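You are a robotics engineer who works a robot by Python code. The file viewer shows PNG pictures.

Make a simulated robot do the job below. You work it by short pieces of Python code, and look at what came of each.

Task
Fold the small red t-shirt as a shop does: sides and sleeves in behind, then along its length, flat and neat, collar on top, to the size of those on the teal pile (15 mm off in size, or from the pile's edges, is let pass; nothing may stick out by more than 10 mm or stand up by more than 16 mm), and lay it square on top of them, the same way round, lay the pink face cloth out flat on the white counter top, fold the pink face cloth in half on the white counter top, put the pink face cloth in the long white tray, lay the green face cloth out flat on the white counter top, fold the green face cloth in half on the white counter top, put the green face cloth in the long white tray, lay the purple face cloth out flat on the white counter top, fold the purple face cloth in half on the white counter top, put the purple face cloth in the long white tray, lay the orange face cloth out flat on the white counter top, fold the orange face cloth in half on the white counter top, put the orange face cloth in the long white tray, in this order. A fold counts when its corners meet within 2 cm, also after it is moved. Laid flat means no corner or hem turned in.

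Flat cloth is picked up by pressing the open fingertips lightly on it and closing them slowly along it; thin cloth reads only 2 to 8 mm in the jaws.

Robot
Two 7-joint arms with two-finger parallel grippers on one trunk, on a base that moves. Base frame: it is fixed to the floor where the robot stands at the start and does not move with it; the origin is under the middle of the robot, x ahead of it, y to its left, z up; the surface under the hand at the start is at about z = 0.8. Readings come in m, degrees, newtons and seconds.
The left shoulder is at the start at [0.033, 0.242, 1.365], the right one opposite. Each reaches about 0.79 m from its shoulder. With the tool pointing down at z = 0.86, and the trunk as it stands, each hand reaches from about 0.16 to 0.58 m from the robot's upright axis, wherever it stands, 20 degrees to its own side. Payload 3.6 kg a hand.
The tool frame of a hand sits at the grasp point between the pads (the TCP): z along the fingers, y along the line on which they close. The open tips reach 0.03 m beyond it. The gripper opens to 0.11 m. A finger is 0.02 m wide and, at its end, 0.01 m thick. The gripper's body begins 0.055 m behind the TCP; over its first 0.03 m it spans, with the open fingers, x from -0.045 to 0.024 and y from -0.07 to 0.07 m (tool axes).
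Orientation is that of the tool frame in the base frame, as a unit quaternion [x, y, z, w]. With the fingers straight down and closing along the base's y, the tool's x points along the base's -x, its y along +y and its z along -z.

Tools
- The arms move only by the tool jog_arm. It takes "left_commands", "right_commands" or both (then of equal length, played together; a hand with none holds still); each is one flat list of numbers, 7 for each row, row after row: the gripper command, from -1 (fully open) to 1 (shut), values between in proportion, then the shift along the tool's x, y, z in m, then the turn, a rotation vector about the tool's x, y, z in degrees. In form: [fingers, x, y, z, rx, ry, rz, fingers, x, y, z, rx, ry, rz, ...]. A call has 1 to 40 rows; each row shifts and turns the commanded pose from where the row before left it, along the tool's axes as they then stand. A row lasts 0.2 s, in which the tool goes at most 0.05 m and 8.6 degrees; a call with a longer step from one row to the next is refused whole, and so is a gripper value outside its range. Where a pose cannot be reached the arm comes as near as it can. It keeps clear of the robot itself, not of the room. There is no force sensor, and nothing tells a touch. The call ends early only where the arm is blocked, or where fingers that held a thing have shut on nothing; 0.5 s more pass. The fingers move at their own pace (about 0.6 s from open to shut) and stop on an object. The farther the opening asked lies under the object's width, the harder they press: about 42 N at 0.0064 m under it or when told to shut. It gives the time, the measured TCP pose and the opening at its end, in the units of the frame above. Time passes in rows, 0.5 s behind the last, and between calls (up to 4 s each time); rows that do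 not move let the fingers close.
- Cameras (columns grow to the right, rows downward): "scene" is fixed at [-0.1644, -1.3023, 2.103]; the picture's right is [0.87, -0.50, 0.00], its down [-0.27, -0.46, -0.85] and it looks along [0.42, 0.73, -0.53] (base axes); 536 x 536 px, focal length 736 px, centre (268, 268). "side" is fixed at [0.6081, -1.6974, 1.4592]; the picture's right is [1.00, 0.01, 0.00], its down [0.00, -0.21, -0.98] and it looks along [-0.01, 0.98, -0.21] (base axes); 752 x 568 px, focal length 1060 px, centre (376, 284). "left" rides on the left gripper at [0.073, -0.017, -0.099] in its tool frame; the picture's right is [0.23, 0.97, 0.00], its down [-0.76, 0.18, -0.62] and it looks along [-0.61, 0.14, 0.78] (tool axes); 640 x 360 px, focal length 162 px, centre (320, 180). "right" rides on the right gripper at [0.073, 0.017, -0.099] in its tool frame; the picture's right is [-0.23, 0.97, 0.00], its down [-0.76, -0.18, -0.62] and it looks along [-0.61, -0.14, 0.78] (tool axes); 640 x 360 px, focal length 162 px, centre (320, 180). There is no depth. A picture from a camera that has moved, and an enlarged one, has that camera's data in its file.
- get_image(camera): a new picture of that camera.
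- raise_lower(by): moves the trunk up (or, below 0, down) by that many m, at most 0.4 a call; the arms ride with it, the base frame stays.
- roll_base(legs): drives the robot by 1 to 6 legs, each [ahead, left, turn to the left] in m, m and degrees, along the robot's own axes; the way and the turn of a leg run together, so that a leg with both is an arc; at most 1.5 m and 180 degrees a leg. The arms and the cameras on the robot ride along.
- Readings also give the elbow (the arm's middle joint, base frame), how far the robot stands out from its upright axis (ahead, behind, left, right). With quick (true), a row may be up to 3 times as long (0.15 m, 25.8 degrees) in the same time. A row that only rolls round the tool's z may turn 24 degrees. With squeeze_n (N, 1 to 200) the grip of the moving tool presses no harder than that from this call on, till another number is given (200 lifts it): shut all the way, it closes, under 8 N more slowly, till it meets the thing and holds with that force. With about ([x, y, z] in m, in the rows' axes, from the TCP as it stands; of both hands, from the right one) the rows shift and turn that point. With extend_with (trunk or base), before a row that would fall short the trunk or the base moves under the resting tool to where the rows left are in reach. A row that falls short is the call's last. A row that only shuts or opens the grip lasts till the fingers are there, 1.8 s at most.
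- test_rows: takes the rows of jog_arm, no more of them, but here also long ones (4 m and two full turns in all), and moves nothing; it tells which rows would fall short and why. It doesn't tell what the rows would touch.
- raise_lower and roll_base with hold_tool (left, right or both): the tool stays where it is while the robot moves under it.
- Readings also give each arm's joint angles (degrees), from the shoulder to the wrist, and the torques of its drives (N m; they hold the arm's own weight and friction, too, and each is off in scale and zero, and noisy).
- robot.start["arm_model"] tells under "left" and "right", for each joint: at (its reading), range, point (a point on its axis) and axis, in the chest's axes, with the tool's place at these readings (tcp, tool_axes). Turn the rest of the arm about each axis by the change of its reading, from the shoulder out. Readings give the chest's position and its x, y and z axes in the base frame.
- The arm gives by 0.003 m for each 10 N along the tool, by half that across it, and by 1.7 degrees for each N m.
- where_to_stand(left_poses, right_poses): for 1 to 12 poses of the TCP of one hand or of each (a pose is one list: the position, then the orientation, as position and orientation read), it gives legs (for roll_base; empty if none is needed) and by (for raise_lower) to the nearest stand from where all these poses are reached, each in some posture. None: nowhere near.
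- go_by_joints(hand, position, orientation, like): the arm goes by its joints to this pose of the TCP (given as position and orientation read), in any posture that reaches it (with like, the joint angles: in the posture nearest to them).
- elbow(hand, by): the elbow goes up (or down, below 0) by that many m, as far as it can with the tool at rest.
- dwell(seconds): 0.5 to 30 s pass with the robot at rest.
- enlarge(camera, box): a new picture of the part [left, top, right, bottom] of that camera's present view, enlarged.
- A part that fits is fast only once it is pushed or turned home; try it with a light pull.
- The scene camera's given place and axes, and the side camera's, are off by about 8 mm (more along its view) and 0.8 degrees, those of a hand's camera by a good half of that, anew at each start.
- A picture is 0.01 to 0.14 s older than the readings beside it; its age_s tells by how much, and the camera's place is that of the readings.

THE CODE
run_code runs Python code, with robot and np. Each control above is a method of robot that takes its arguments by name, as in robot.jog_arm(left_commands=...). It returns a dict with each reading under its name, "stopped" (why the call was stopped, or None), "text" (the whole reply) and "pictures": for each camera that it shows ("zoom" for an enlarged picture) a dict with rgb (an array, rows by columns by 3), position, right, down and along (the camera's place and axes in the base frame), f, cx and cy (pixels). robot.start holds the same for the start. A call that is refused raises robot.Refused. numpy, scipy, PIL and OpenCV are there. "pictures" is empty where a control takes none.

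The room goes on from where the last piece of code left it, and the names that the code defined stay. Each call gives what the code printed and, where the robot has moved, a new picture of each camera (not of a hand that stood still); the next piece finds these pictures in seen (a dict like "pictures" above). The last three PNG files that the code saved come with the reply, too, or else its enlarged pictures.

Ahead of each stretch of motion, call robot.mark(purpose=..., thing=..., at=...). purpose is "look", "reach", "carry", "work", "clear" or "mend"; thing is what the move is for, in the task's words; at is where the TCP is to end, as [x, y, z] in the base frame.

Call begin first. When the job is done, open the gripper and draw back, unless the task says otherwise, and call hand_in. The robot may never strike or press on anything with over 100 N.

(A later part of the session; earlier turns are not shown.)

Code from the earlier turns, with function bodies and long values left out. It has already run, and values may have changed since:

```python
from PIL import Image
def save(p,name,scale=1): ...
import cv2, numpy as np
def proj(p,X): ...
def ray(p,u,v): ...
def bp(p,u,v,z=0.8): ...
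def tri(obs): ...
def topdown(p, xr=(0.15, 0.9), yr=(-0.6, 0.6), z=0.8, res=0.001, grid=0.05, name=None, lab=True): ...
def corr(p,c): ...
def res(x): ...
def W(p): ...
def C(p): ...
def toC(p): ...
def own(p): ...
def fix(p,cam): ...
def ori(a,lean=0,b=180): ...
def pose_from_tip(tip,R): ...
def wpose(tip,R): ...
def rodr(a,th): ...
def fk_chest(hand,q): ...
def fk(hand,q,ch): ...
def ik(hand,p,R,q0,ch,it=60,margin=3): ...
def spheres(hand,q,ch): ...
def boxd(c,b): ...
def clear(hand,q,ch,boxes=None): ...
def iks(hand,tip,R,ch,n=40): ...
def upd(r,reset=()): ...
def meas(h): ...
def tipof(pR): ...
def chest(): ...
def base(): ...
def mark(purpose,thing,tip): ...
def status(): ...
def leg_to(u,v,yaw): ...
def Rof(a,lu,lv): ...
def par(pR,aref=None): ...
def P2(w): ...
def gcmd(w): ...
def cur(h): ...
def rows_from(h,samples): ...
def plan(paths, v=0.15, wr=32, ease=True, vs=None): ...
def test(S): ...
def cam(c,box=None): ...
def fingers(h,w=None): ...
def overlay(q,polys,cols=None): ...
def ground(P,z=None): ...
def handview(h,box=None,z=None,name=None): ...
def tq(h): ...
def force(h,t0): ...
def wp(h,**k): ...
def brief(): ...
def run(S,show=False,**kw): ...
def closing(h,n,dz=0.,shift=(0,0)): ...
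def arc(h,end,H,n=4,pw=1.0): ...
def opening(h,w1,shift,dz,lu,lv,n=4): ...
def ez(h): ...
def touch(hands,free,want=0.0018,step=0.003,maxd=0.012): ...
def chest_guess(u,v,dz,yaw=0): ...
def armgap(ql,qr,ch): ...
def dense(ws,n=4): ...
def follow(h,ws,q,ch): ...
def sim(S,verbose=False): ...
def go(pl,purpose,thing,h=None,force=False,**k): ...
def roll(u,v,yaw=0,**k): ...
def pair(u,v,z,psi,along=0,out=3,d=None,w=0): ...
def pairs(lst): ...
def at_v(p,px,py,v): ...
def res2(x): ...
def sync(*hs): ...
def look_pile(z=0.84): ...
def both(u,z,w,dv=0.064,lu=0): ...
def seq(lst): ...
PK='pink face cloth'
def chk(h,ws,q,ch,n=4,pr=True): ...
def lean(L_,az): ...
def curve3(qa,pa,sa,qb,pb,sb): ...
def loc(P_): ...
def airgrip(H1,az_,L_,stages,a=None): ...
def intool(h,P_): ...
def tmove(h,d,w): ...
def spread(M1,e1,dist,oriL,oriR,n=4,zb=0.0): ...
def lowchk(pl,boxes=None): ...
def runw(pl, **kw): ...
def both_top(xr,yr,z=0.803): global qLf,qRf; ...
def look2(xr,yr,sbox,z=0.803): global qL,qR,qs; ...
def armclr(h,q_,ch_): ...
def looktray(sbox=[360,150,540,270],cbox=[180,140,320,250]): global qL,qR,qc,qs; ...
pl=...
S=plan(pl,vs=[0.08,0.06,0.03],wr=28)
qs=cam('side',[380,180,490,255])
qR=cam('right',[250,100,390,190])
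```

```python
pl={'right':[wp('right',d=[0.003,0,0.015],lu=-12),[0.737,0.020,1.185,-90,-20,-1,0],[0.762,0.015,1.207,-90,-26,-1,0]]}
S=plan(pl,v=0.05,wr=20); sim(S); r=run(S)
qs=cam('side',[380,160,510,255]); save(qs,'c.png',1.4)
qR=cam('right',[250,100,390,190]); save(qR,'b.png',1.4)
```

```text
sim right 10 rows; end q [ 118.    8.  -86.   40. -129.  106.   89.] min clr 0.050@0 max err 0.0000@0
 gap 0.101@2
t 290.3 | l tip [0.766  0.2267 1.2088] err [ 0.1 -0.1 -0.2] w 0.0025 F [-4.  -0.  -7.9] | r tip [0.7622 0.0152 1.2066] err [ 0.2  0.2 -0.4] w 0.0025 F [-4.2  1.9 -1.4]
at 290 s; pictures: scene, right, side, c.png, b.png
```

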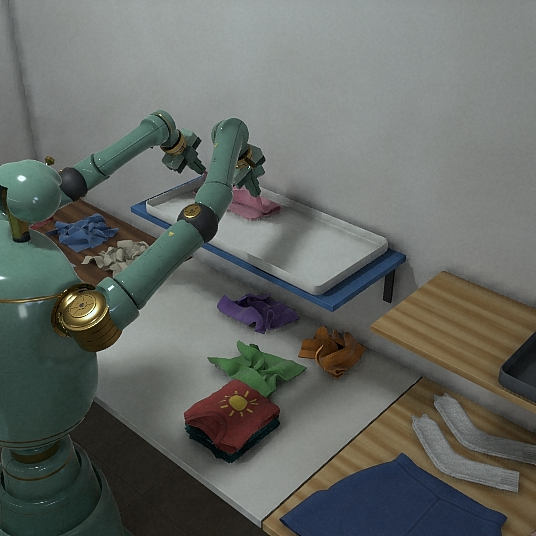

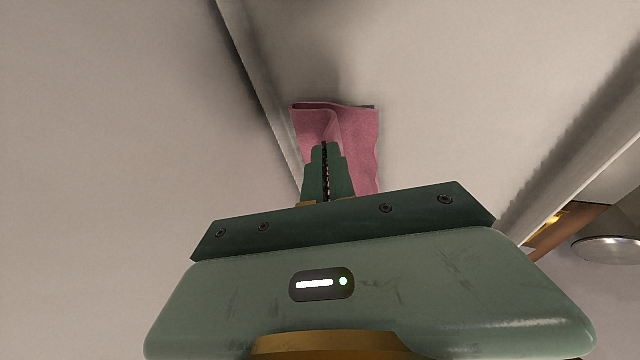

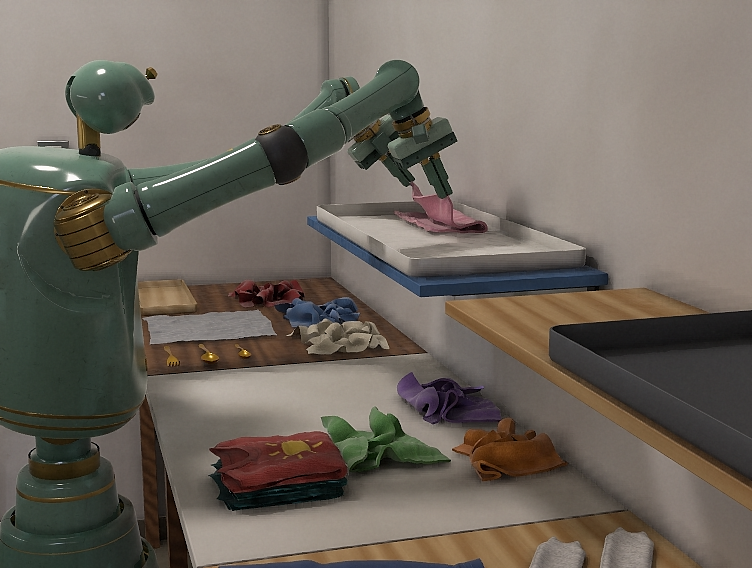

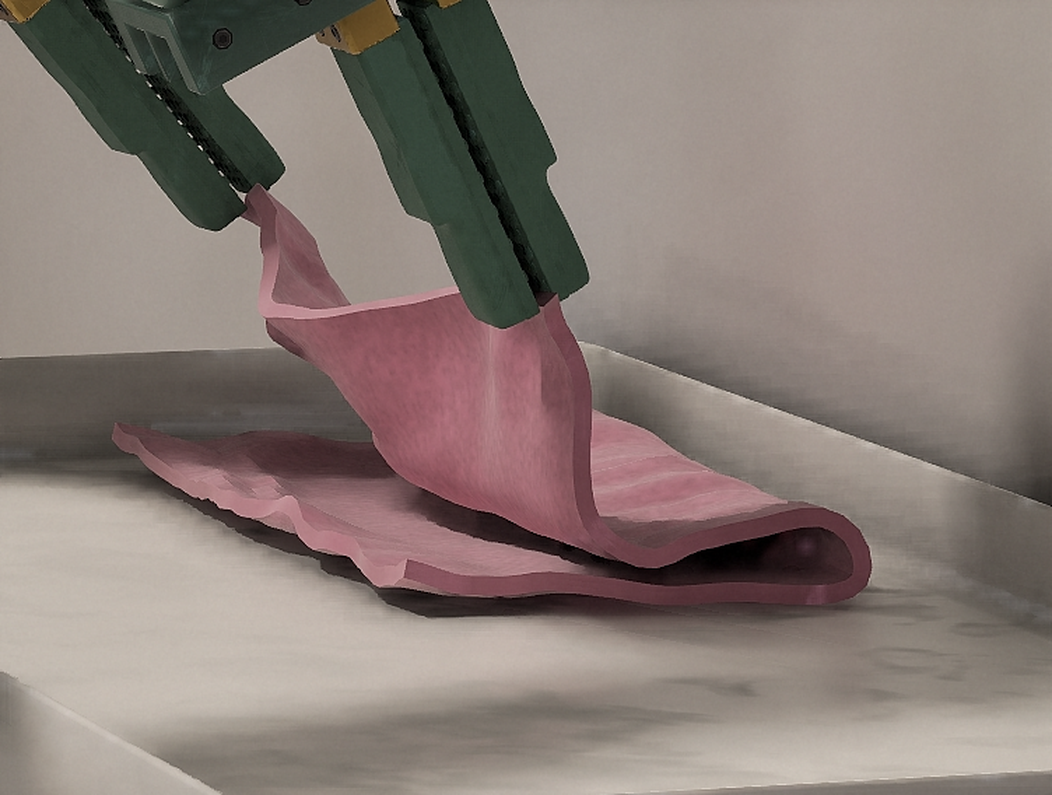

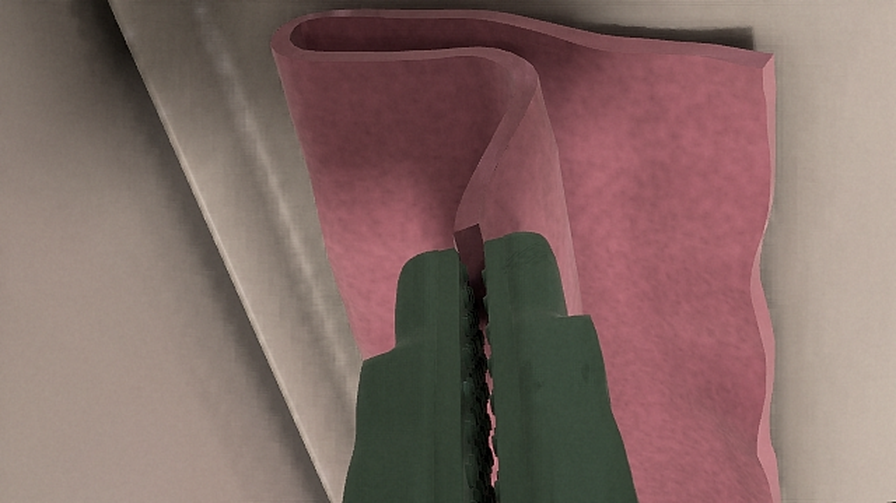

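```python
pl={'left':[[0.79,0.227,1.225,90,-39,2,0],[0.818,0.227,1.238,90,-42,2,0]],'right':[[0.785,0.013,1.224,-90,-32,-1,0],[0.811,0.011,1.237,-90,-39,-1,0]]}
S=plan(pl,v=0.05,wr=20); sim(S); test(S); r=run(S)
qs=cam('side',[380,150,520,255]); save(qs,'c.png',1.4)
qL=cam('left',[220,70,420,200]); qR=cam('right',[250,70,450,200])
Image.fromarray(np.hstack([qL['rgb'],qR['rgb']])).save('b.png')
```

```text
sim left 8 rows; end q [109.  -1. -53.  35.  75. -98. -31.] min clr 0.061@7 max err 0.0000@0
 sim right 8 rows; end q [ 118.    5.  -83.   35. -131.   92.   93.] min clr 0.062@7 max err 0.0000@0
 gap 0.110@3
 test: every row is in reach
t 292.3 | l tip [0.8178 0.2268 1.2379] err [-0.2 -0.2 -0.1] w 0.0025 F [ 1.1 -2.9 -8.2] | r tip [0.8115 0.0115 1.2363] err [ 0.5  0.5 -0.7] w 0.0025 F [-2.8  2.2 -2.5]
at 293 s; pictures: scene, right, left, side, c.png, b.png
```

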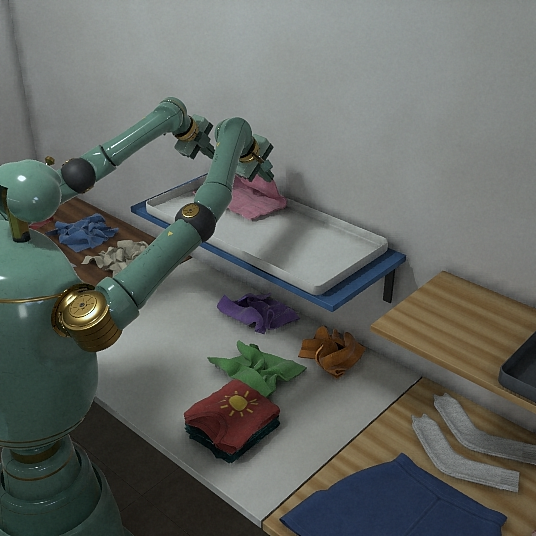

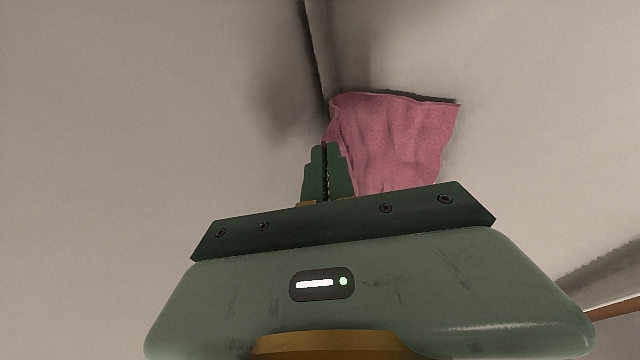

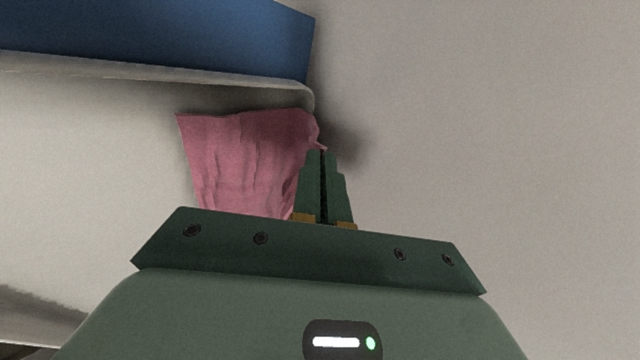

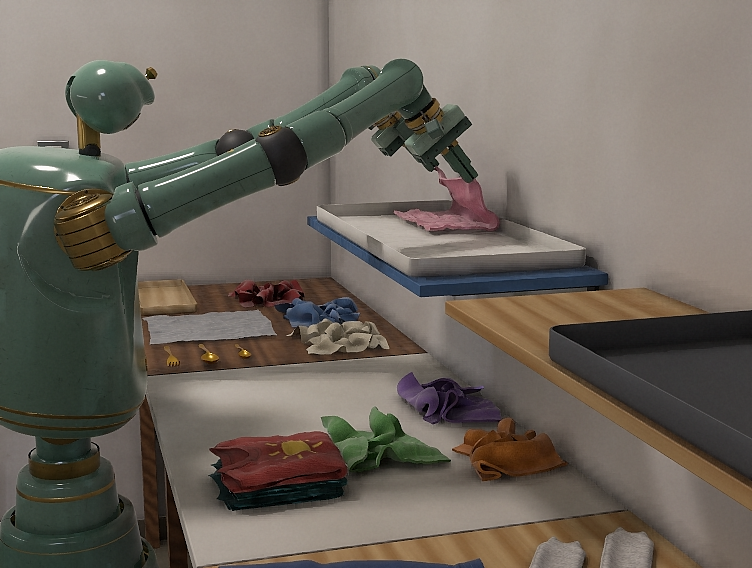

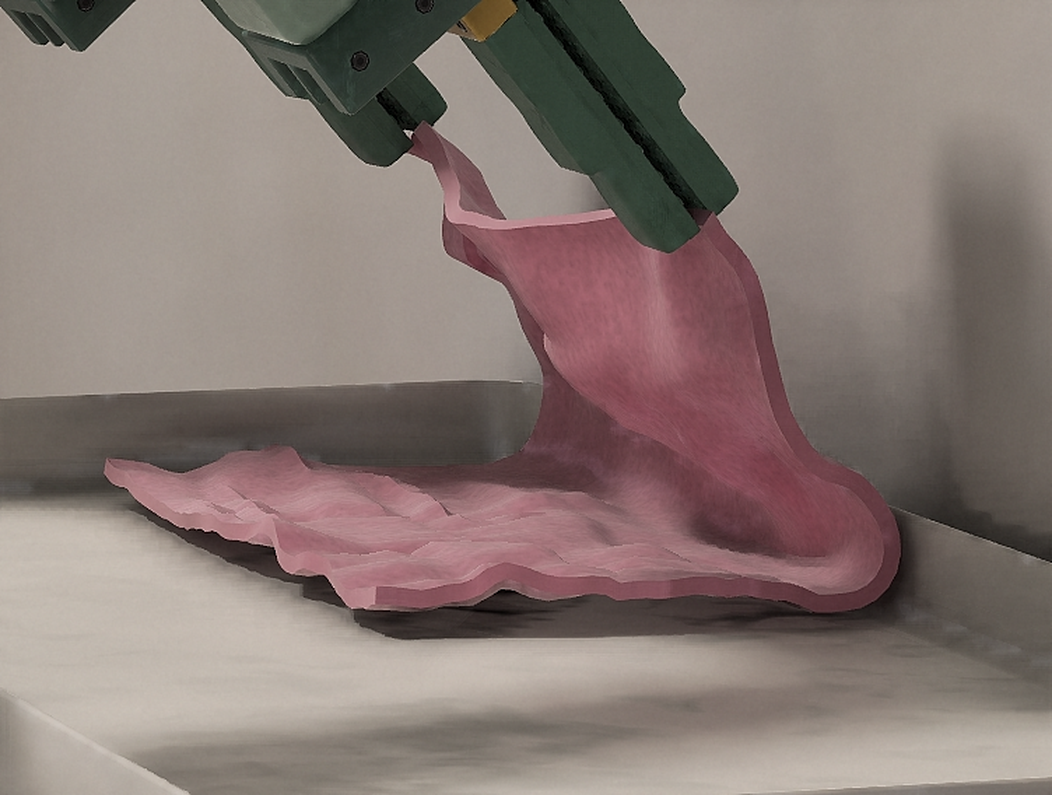

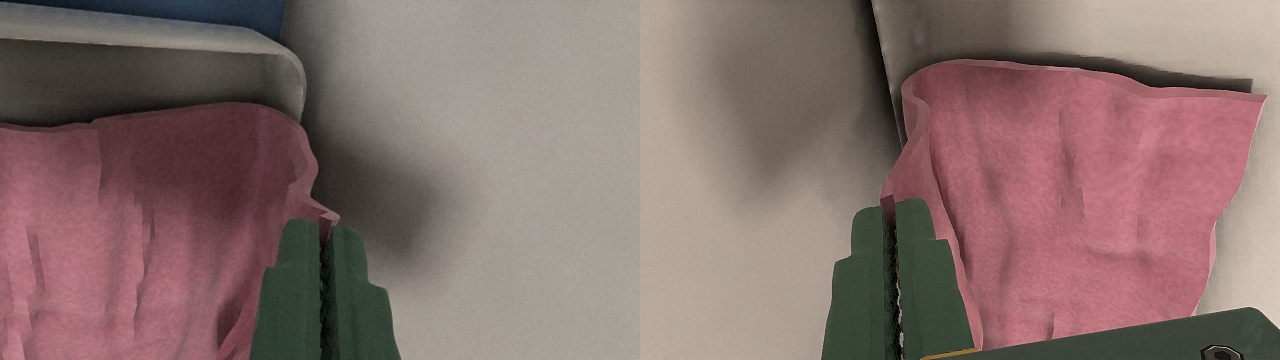

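```python
qRf=cam('right'); qLf=cam('left')
RB=tri([(qR,1266-640,97),(qs,373/1.4,598/1.4)]); LB=tri([(qLf,175.5,113),(qs,107/1.4,470/1.4)]); print(RB,LB)
uL,uR=LB[0][0]+0.004,RB[0][0]+0.004
prof=[(0.062,1.230,-38),(0.034,1.207,-34),(0.014,1.180,-30),(0.0,1.157,-26)]
pl={'left':[[uL+d_,0.227,z_+0.002,90,l_,2,0] for d_,z_,l_ in prof],'right':[[uR+d_,0.011-0.001*i,z_,-90,l_,-1,0] for i,(d_,z_,l_) in enumerate(prof)]}
S=plan(pl,v=0.06,wr=20); sim(S); print(pl['left'][-1],pl['right'][-1])
```

```text
(array([0.7252, 0.0003, 1.1515]), [np.float64(0.0005), np.float64(0.0005)]) (array([0.734 , 0.2372, 1.1501]), [np.float64(0.0018), np.float64(0.0018)])
 sim left 12 rows; end q [  98.    8.  -51.   60.   96. -128.   -5.] min clr 0.039@11 max err 0.0000@0
 sim right 12 rows; end q [ 114.   20.  -87.   66. -130.  103.  104.] min clr 0.037@11 max err 0.0000@0
 gap 0.111@0
[np.float64(0.7379698802070599), 0.227, 1.159, 90, -26, 2, 0] [np.float64(0.7291823215723853), 0.008, 1.157, -90, -26, -1, 0]
at 293 s; pictures: none, as the robot has not moved
```

```python
r=run(S)
qs=cam('side',[380,160,510,255]); save(qs,'c.png',1.4)
qL=cam('left',[220,90,420,200]); qR=cam('right',[220,90,420,200])
Image.fromarray(np.hstack([qL['rgb'],qR['rgb']])).save('b.png')
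```

```text
t 295.4 | l tip [0.7384 0.2269 1.1589] err [ 0.5 -0.1 -0.1] w 0.0025 F [-3.7  0.4 -8.6] | r tip [0.7296 0.0073 1.1568] err [ 0.4 -0.7 -0.2] w 0.0025 F [-8.3 -0.7 -1.4]
at 295 s; pictures: scene, right, left, side, c.png, b.png
```

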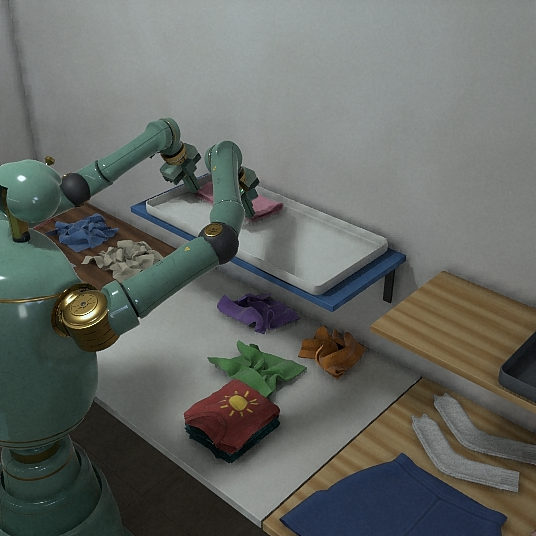

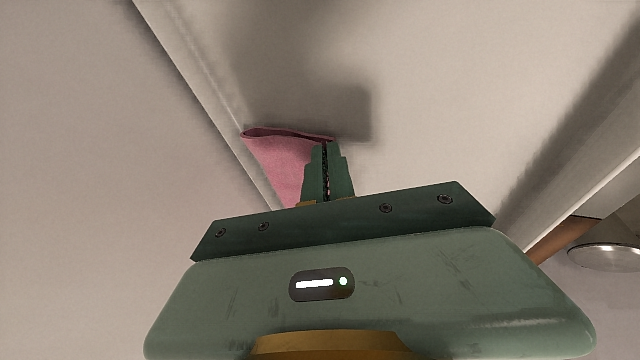

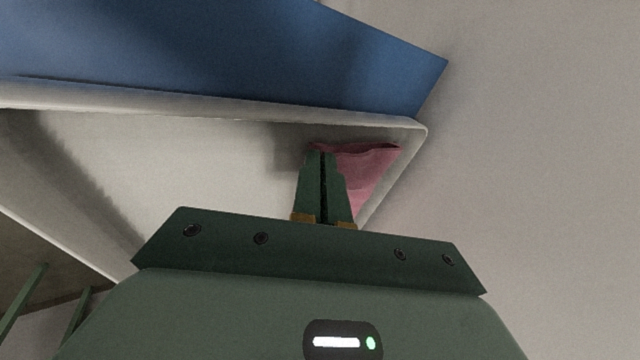

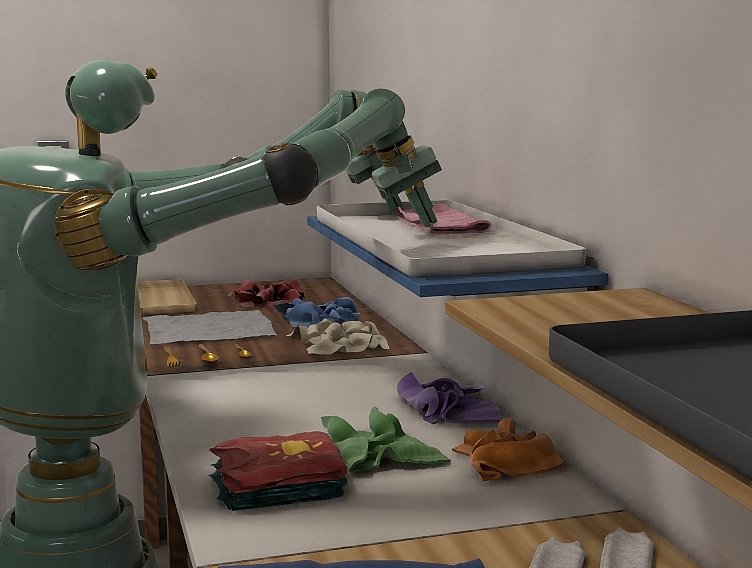

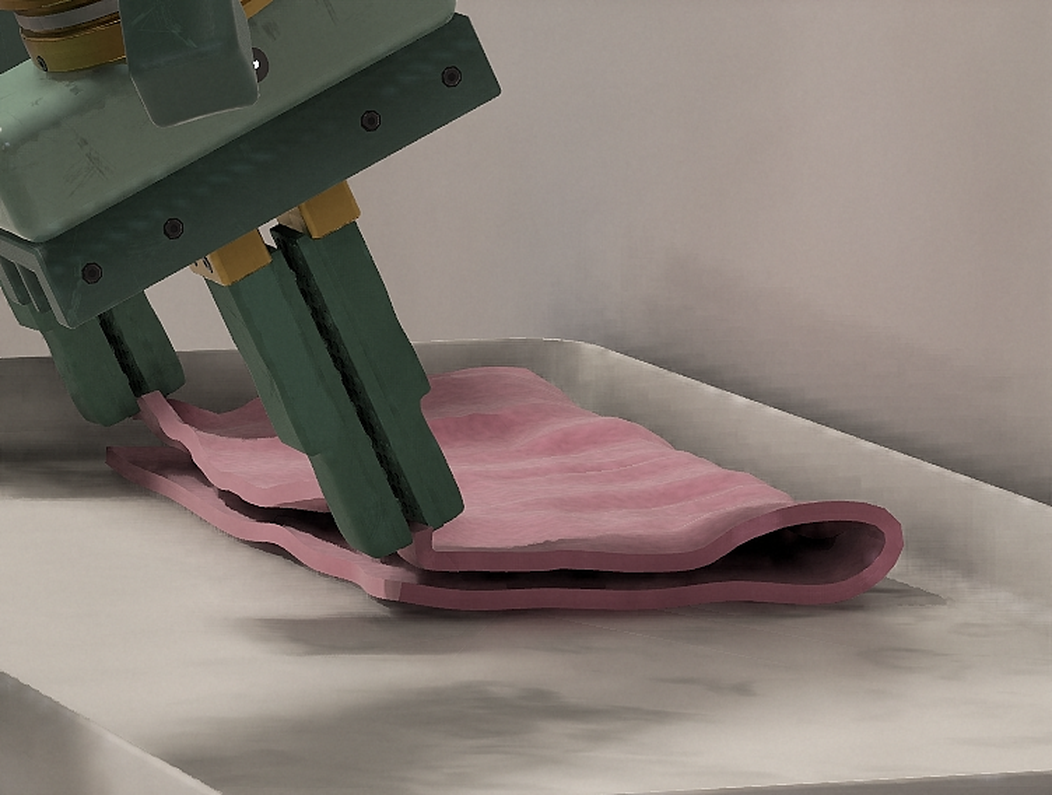

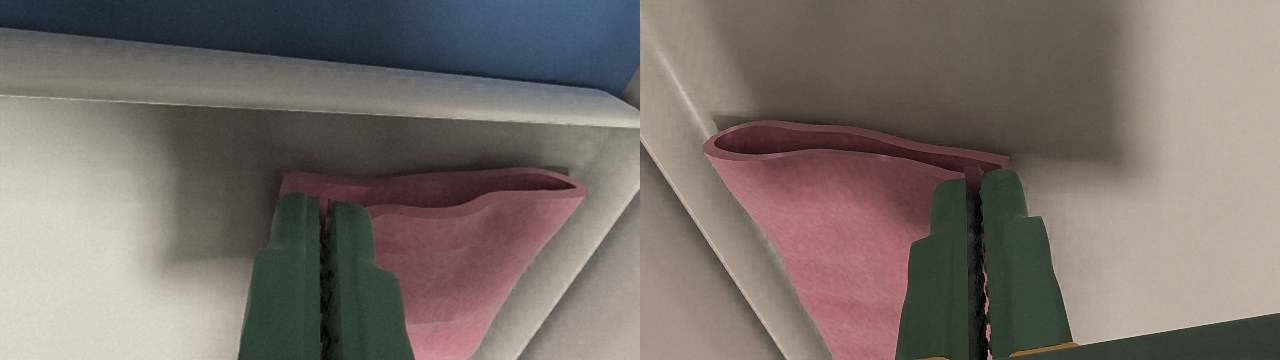

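```python
pl={}
for h in ['left','right']:
    pl[h]=[wp(h,d=[-0.004,0,0.002],lu=-25,w=0.014),wp(h,d=[-0.012,0,0.007],lu=-23,w=0.028),wp(h,d=[-0.022,0,0.022],lu=-22,w=0.032)]
S=plan(pl,vs=[0.03,0.035,0.06],wr=25); sim(S)
mark('clear',PK,pl['left'][-1][:3]); r=run(S,squeeze_n=200)
looktray([380,160,510,255])
```

```text
sim left 6 rows; end q [ 102.    7.  -52.   59.  107. -137.    2.] min clr 0.040@0 max err 0.0000@0
 sim right 6 rows; end q [ 118.   19.  -88.   65. -127.  110.  101.] min clr 0.039@0 max err 0.0000@0
 gap 0.115@0
t 297.1 | l tip [0.716  0.2272 1.181 ] err [ 0.   0.2 -0. ] w 0.0331 F [-5.7  0.9 -8.2] | r tip [0.7074 0.0081 1.1783] err [ 0.2  0.1 -0.7] w 0.0328 F [-8.1 -1.1 -0.5]
at 297 s; pictures: scene, right, left, side, c.png, b.png, a.png
```

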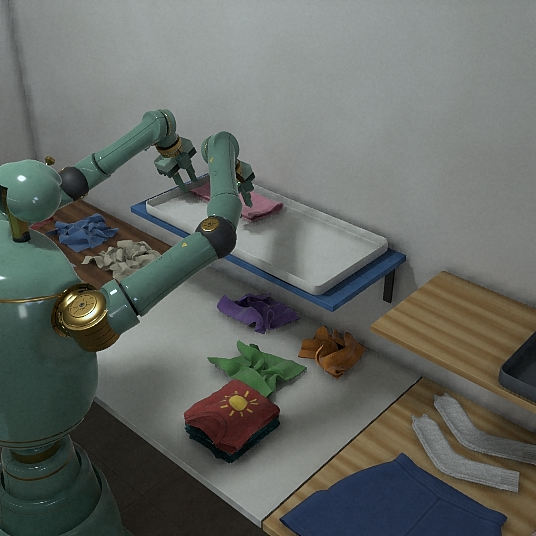

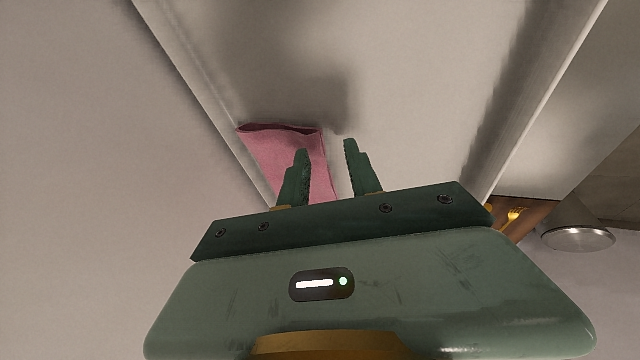

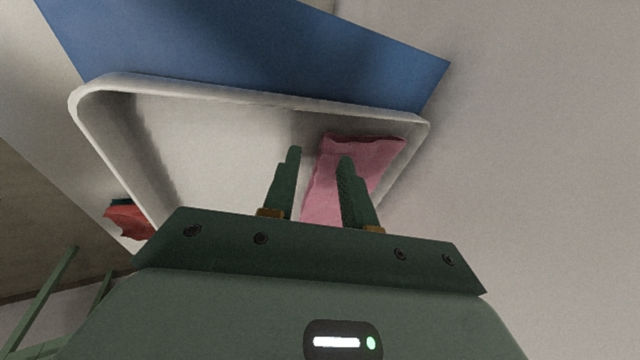

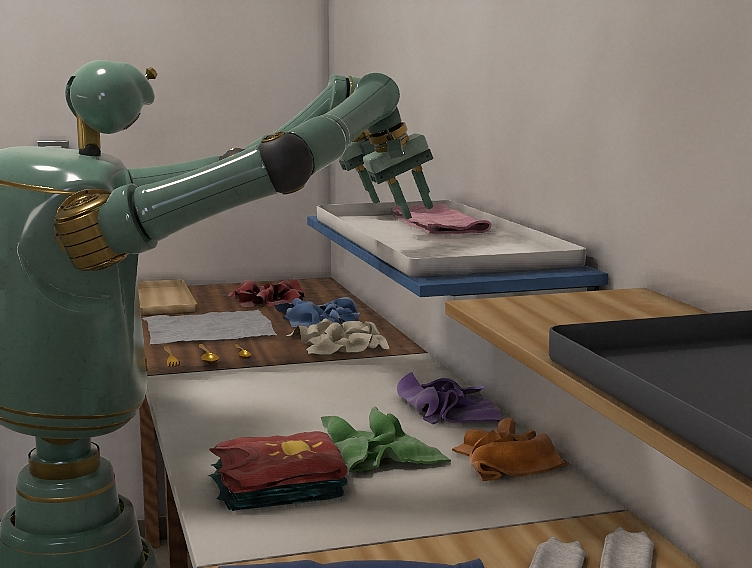

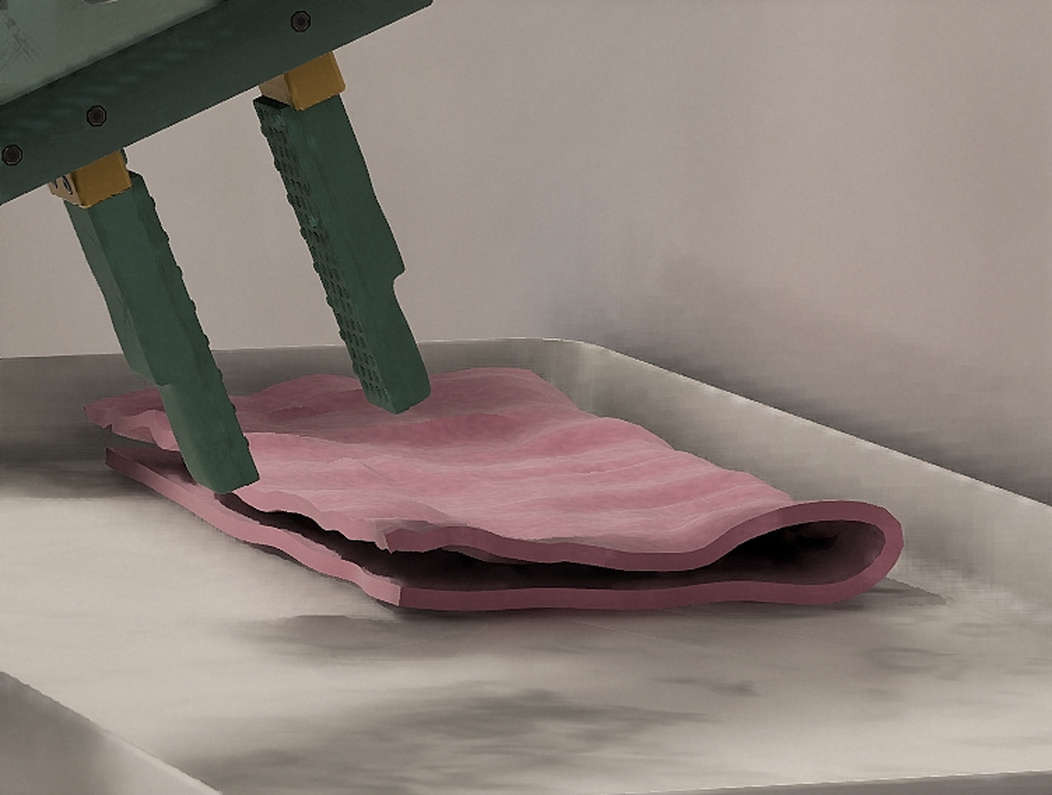

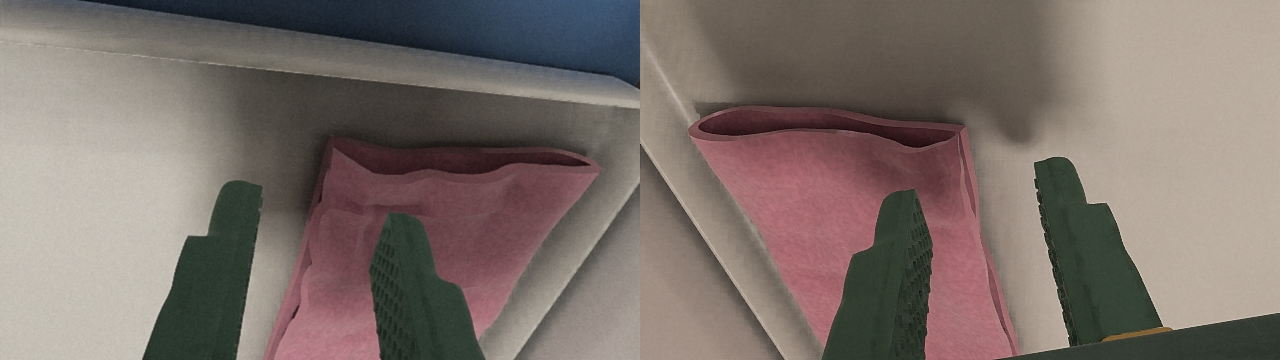

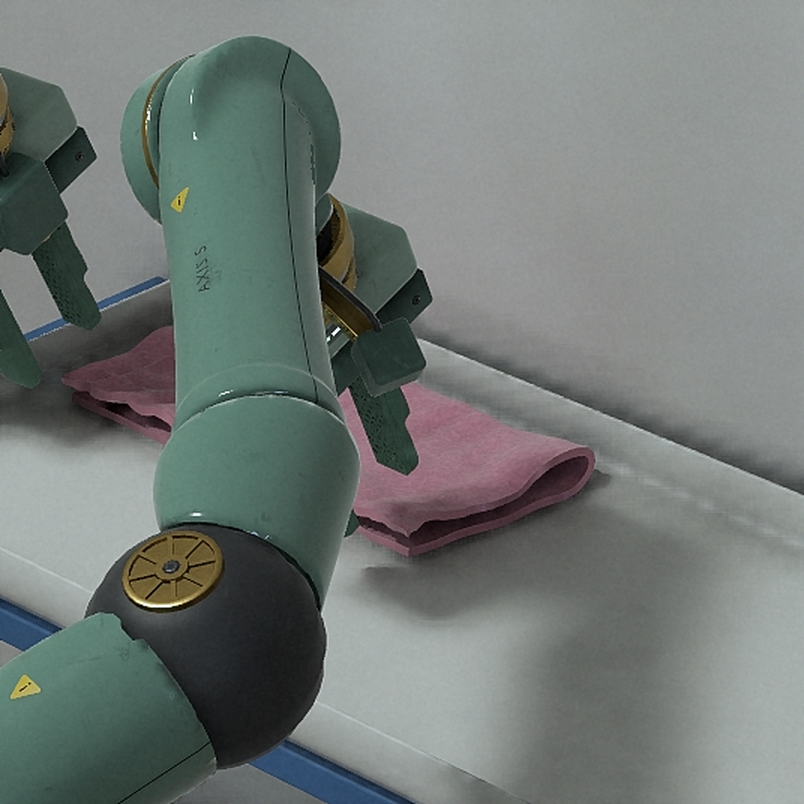

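```python
GN='green face cloth'
qc=cam('scene',[195,325,315,415]); save(qc,'a.png',2)
qs=cam('side',[305,390,465,490]); save(qs,'b.png',1.6)
topdown(qc,xr=(0.44,0.74),yr=(-0.32,0.04),z=0.815,res=0.0004,grid=0.02,name='c.png');
```

```text
at 297 s; pictures: a.png, b.png, c.png
```

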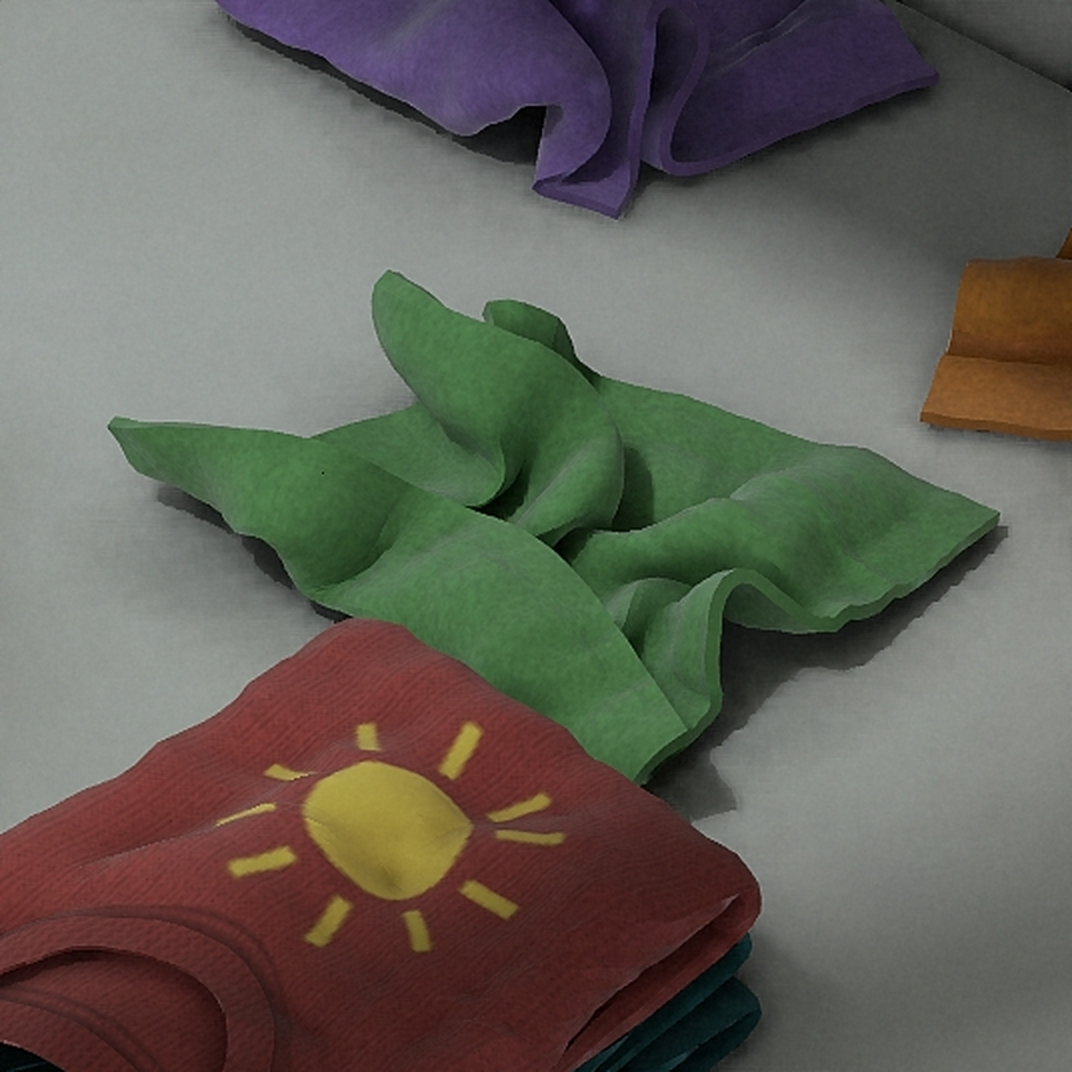

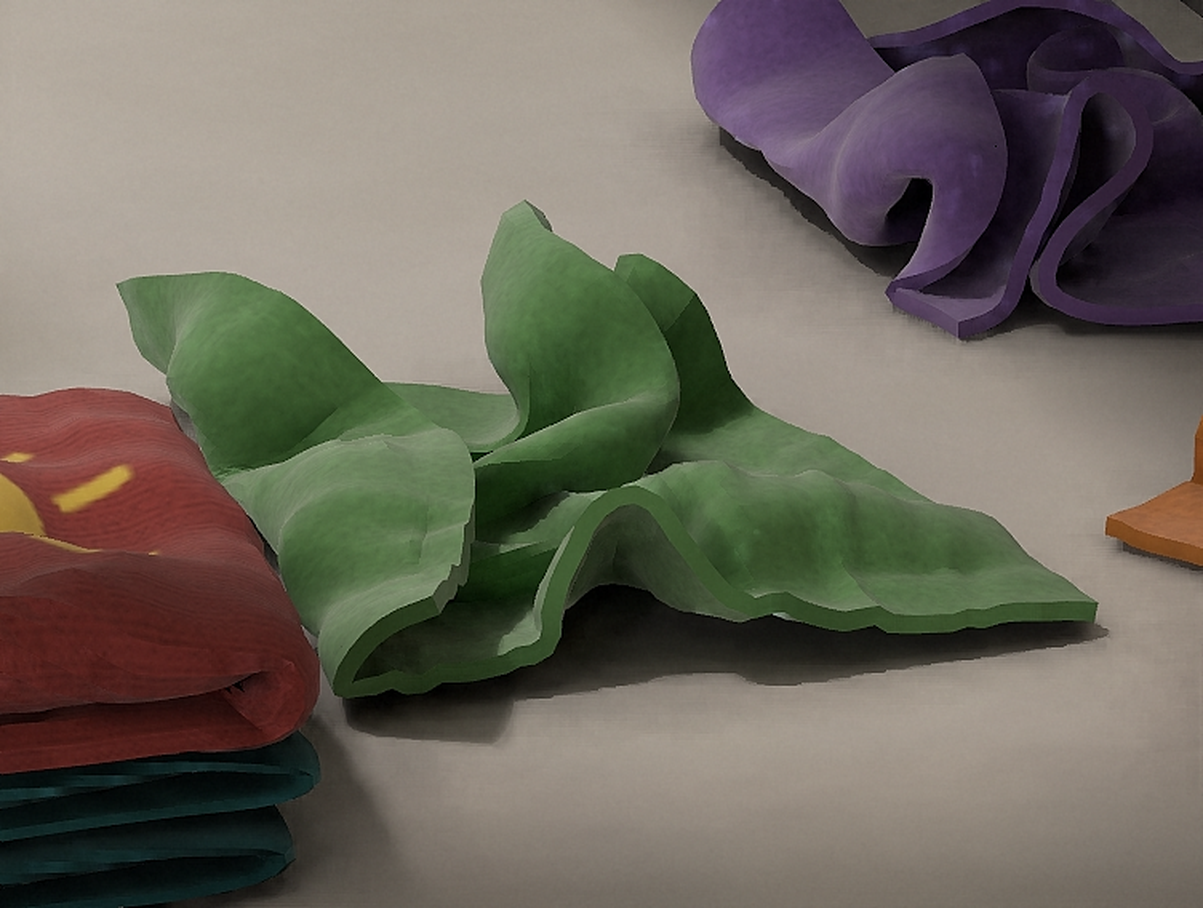

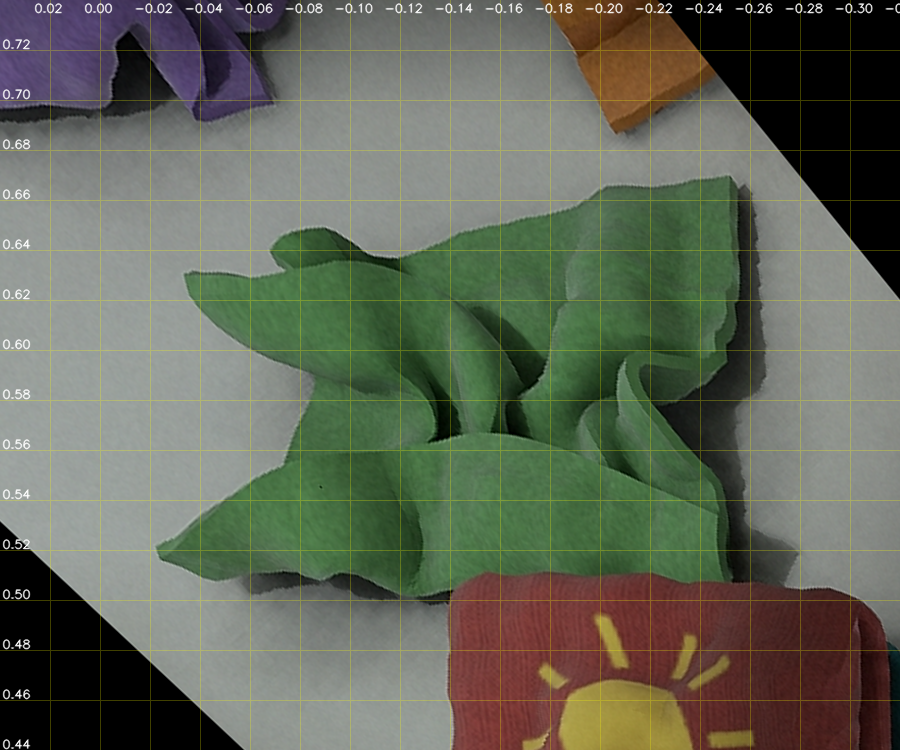

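```python
A=tri([(qc,110/2,424/2),(qs,119/1.6,286/1.6)]); print('A',A)
print('D',tri([(qc,686/2,733/2),(qs,436/1.6,606/1.6)]))
print('fin',tri([(qc,387/2,272/2),(qs,527/1.6,201/1.6)]),'bump',tri([(qc,492/2,303/2),(qs,625/1.6,256/1.6)]))
print('C',tri([(qc,998/2,517/2),(qs,1096/1.6,612/1.6)]))
hemc=[(110,424),(160,422),(230,428),(300,436),(355,455),(410,485),(470,507),(530,535),(580,585),(630,655),(686,733)]
hems=[(119,286),(160,277),(220,272),(270,288),(320,325),(380,380),(430,420),(465,445),(473,490),(468,560),(436,606)]
print('hem'); 
for P_,e_ in curve3(qc,hemc,2,qs,hems,1.6): print(P_,round(e_,4))
print('side edge')
for P_,e_ in curve3(qc,[(110,424),(135,468),(190,495),(235,530),(280,555),(312,597)],2,qs,[(119,286),(140,350),(168,378),(195,430),(215,475),(260,530)],1.6): print(P_,round(e_,4))
```

```text
A (array([ 0.5099, -0.032 ,  0.8236]), [np.float64(0.0007), np.float64(0.0007)])
D (array([ 0.525 , -0.2542,  0.8241]), [np.float64(0.0002), np.float64(0.0002)])
fin (array([ 0.6027, -0.0606,  0.8446]), [np.float64(0.0001), np.float64(0.0001)]) bump (array([ 0.618 , -0.0906,  0.8393]), [np.float64(0.0), np.float64(0.0)])
C (array([ 0.6802, -0.2429,  0.8012]), [np.float64(0.0005), np.float64(0.0005)])
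hem
[ 0.5113 -0.031   0.823 ] 0.0
[ 0.5162 -0.0481  0.8302] 0.0002
[ 0.5213 -0.0735  0.839 ] 0.0002
[ 0.532  -0.0925  0.8399] 0.0
[ 0.5618 -0.0856  0.8105] 0.0
[ 0.5495 -0.1211  0.8262] 0.0
[ 0.5648 -0.1312  0.8139] 0.0
[ 0.5583 -0.162   0.8242] 0.0006
[ 0.4913 -0.2441  0.8954] 0.0
[ 0.5431 -0.2163  0.8196] 0.0
[ 0.5251 -0.2542  0.8244] 0.0
side edge
[ 0.5099 -0.032   0.8236] 0.0014
[ 0.5118 -0.0409  0.8111] 0.0
[ 0.5037 -0.0735  0.8238] 0.0
[ 0.5115 -0.0843  0.8114] 0.0
[ 0.5058 -0.1094  0.8197] 0.0
[ 0.5183 -0.1096  0.7955] 0.0
at 297 s; pictures: none, as the robot has not moved
```

```python
pl={h:[wp(h,d=[-0.035,0,0.028],lu=-22)] for h in ['left','right']}
S=plan(pl,v=0.10); mark('clear',PK,pl['left'][-1][:3]); r=run(S)
mark('reach',GN,[0.508,-0.022,0.855]); r=roll(-0.02,0.11,0); sync('left','right')
L_=[[0.50,0.175,1.195,90,-20,6,0.033],[0.455,0.10,1.06,90,-10,18,0.033],[0.48,0.015,0.92,90,-5,30,0.032],[0.507,-0.020,0.858,90,-3,35,0.030]]
R_=[[0.50,-0.03,1.195,-92,-20,-4,0.033],[0.43,-0.055,1.14,-98,-16,-14,0.033],[0.39,-0.07,1.09,-106,-14,-26,0.032],[0.375,-0.07,1.07,-112,-14,-34,0.030]]
pl={'left':L_,'right':R_}
S=plan(pl,vs=[0.18,0.2,0.18,0.12],wr=32); sim(S); test(S); lowchk(pl)
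```

```text
t 298.5 | l tip [0.681  0.2271 1.2084] err [-0.   0.1 -0.6] w 0.0331 F [-7.7  1.4 -8.6] | r tip [0.6729 0.0083 1.2067] err [ 0.8  0.3 -0.3] w 0.0328 F [-9.7 -1.3 -0.6]
base [-0.0188  0.1124 -0.2   ]
t 300.1 | l tip [0.6006 0.2042 1.2087] err [ 1.5  0.5 -0.3] w 0.0331 F [-6.3  0.4 -7.6] | r tip [ 0.5932 -0.0149  1.2062] err [ 2.6  0.5 -0.8] w 0.0328 F [-10.   -1.5  -0.5]
 sim left 17 rows; end q [ 55.  -4. -49.  69.  79. -90. -15.] min clr 0.044@14 max err 0.0000@0
 sim right 17 rows; end q [  81.   74.  -59.  136. -101.   79.  151.] min clr 0.115@0 max err 0.0000@0
 gap 0.116@0
 test: every row is in reach
left low clr {'pile': 0.174, 'green': 0.093}
right low clr {'pile': 0.241, 'green': 0.291}
at 300 s; pictures: scene, right, left, side
```

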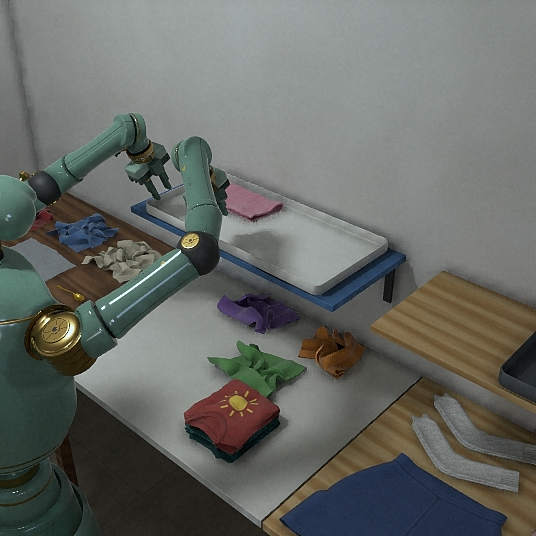

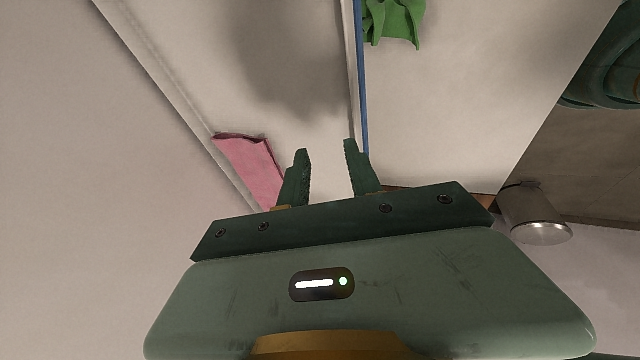

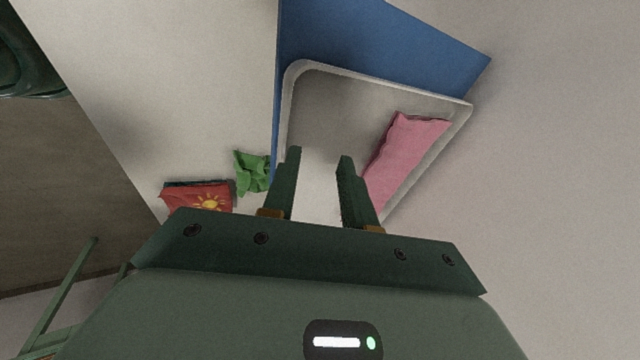

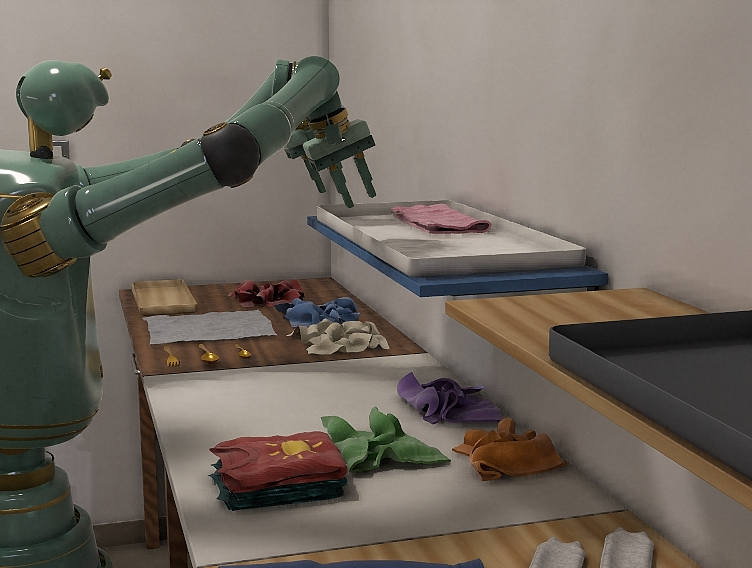

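```python
R_=[[0.50,-0.03,1.195,-92,-20,-4,0.033],[0.44,-0.05,1.15,-97,-14,-11,0.033],[0.41,-0.065,1.10,-102,-10,-18,0.032],[0.40,-0.07,1.08,-105,-8,-22,0.030]]
pl={'left':L_,'right':R_}
S=plan(pl,vs=[0.18,0.2,0.18,0.12],wr=32); sim(S); r=run(S)
qL=cam('left',[240,80,440,220]); save(qL,'a.png',1.8)
qs=cam('side',[290,370,420,470]); save(qs,'b.png',1.4)
qc=cam('scene',[180,310,280,400]); save(qc,'c.png',1.5)
```

```text
sim left 17 rows; end q [ 55.  -4. -49.  69.  79. -90. -15.] min clr 0.044@14 max err 0.0000@0
 sim right 17 rows; end q [  94.   61.  -67.  126. -109.  101.  140.] min clr 0.109@16 max err 0.0000@0
 gap 0.116@0
t 304.1 | l tip [ 0.5063 -0.0205  0.8575] err [-0.7 -0.5 -0.5] w 0.0299 F [ 2.9  4.5 -5.2] | r tip [ 0.3994 -0.0706  1.0808] err [-0.6 -0.6  0.8] w 0.0299 F [-8.6 -1.4 10.3]
at 304 s; pictures: scene, right, left, side, a.png, b.png, c.png
```

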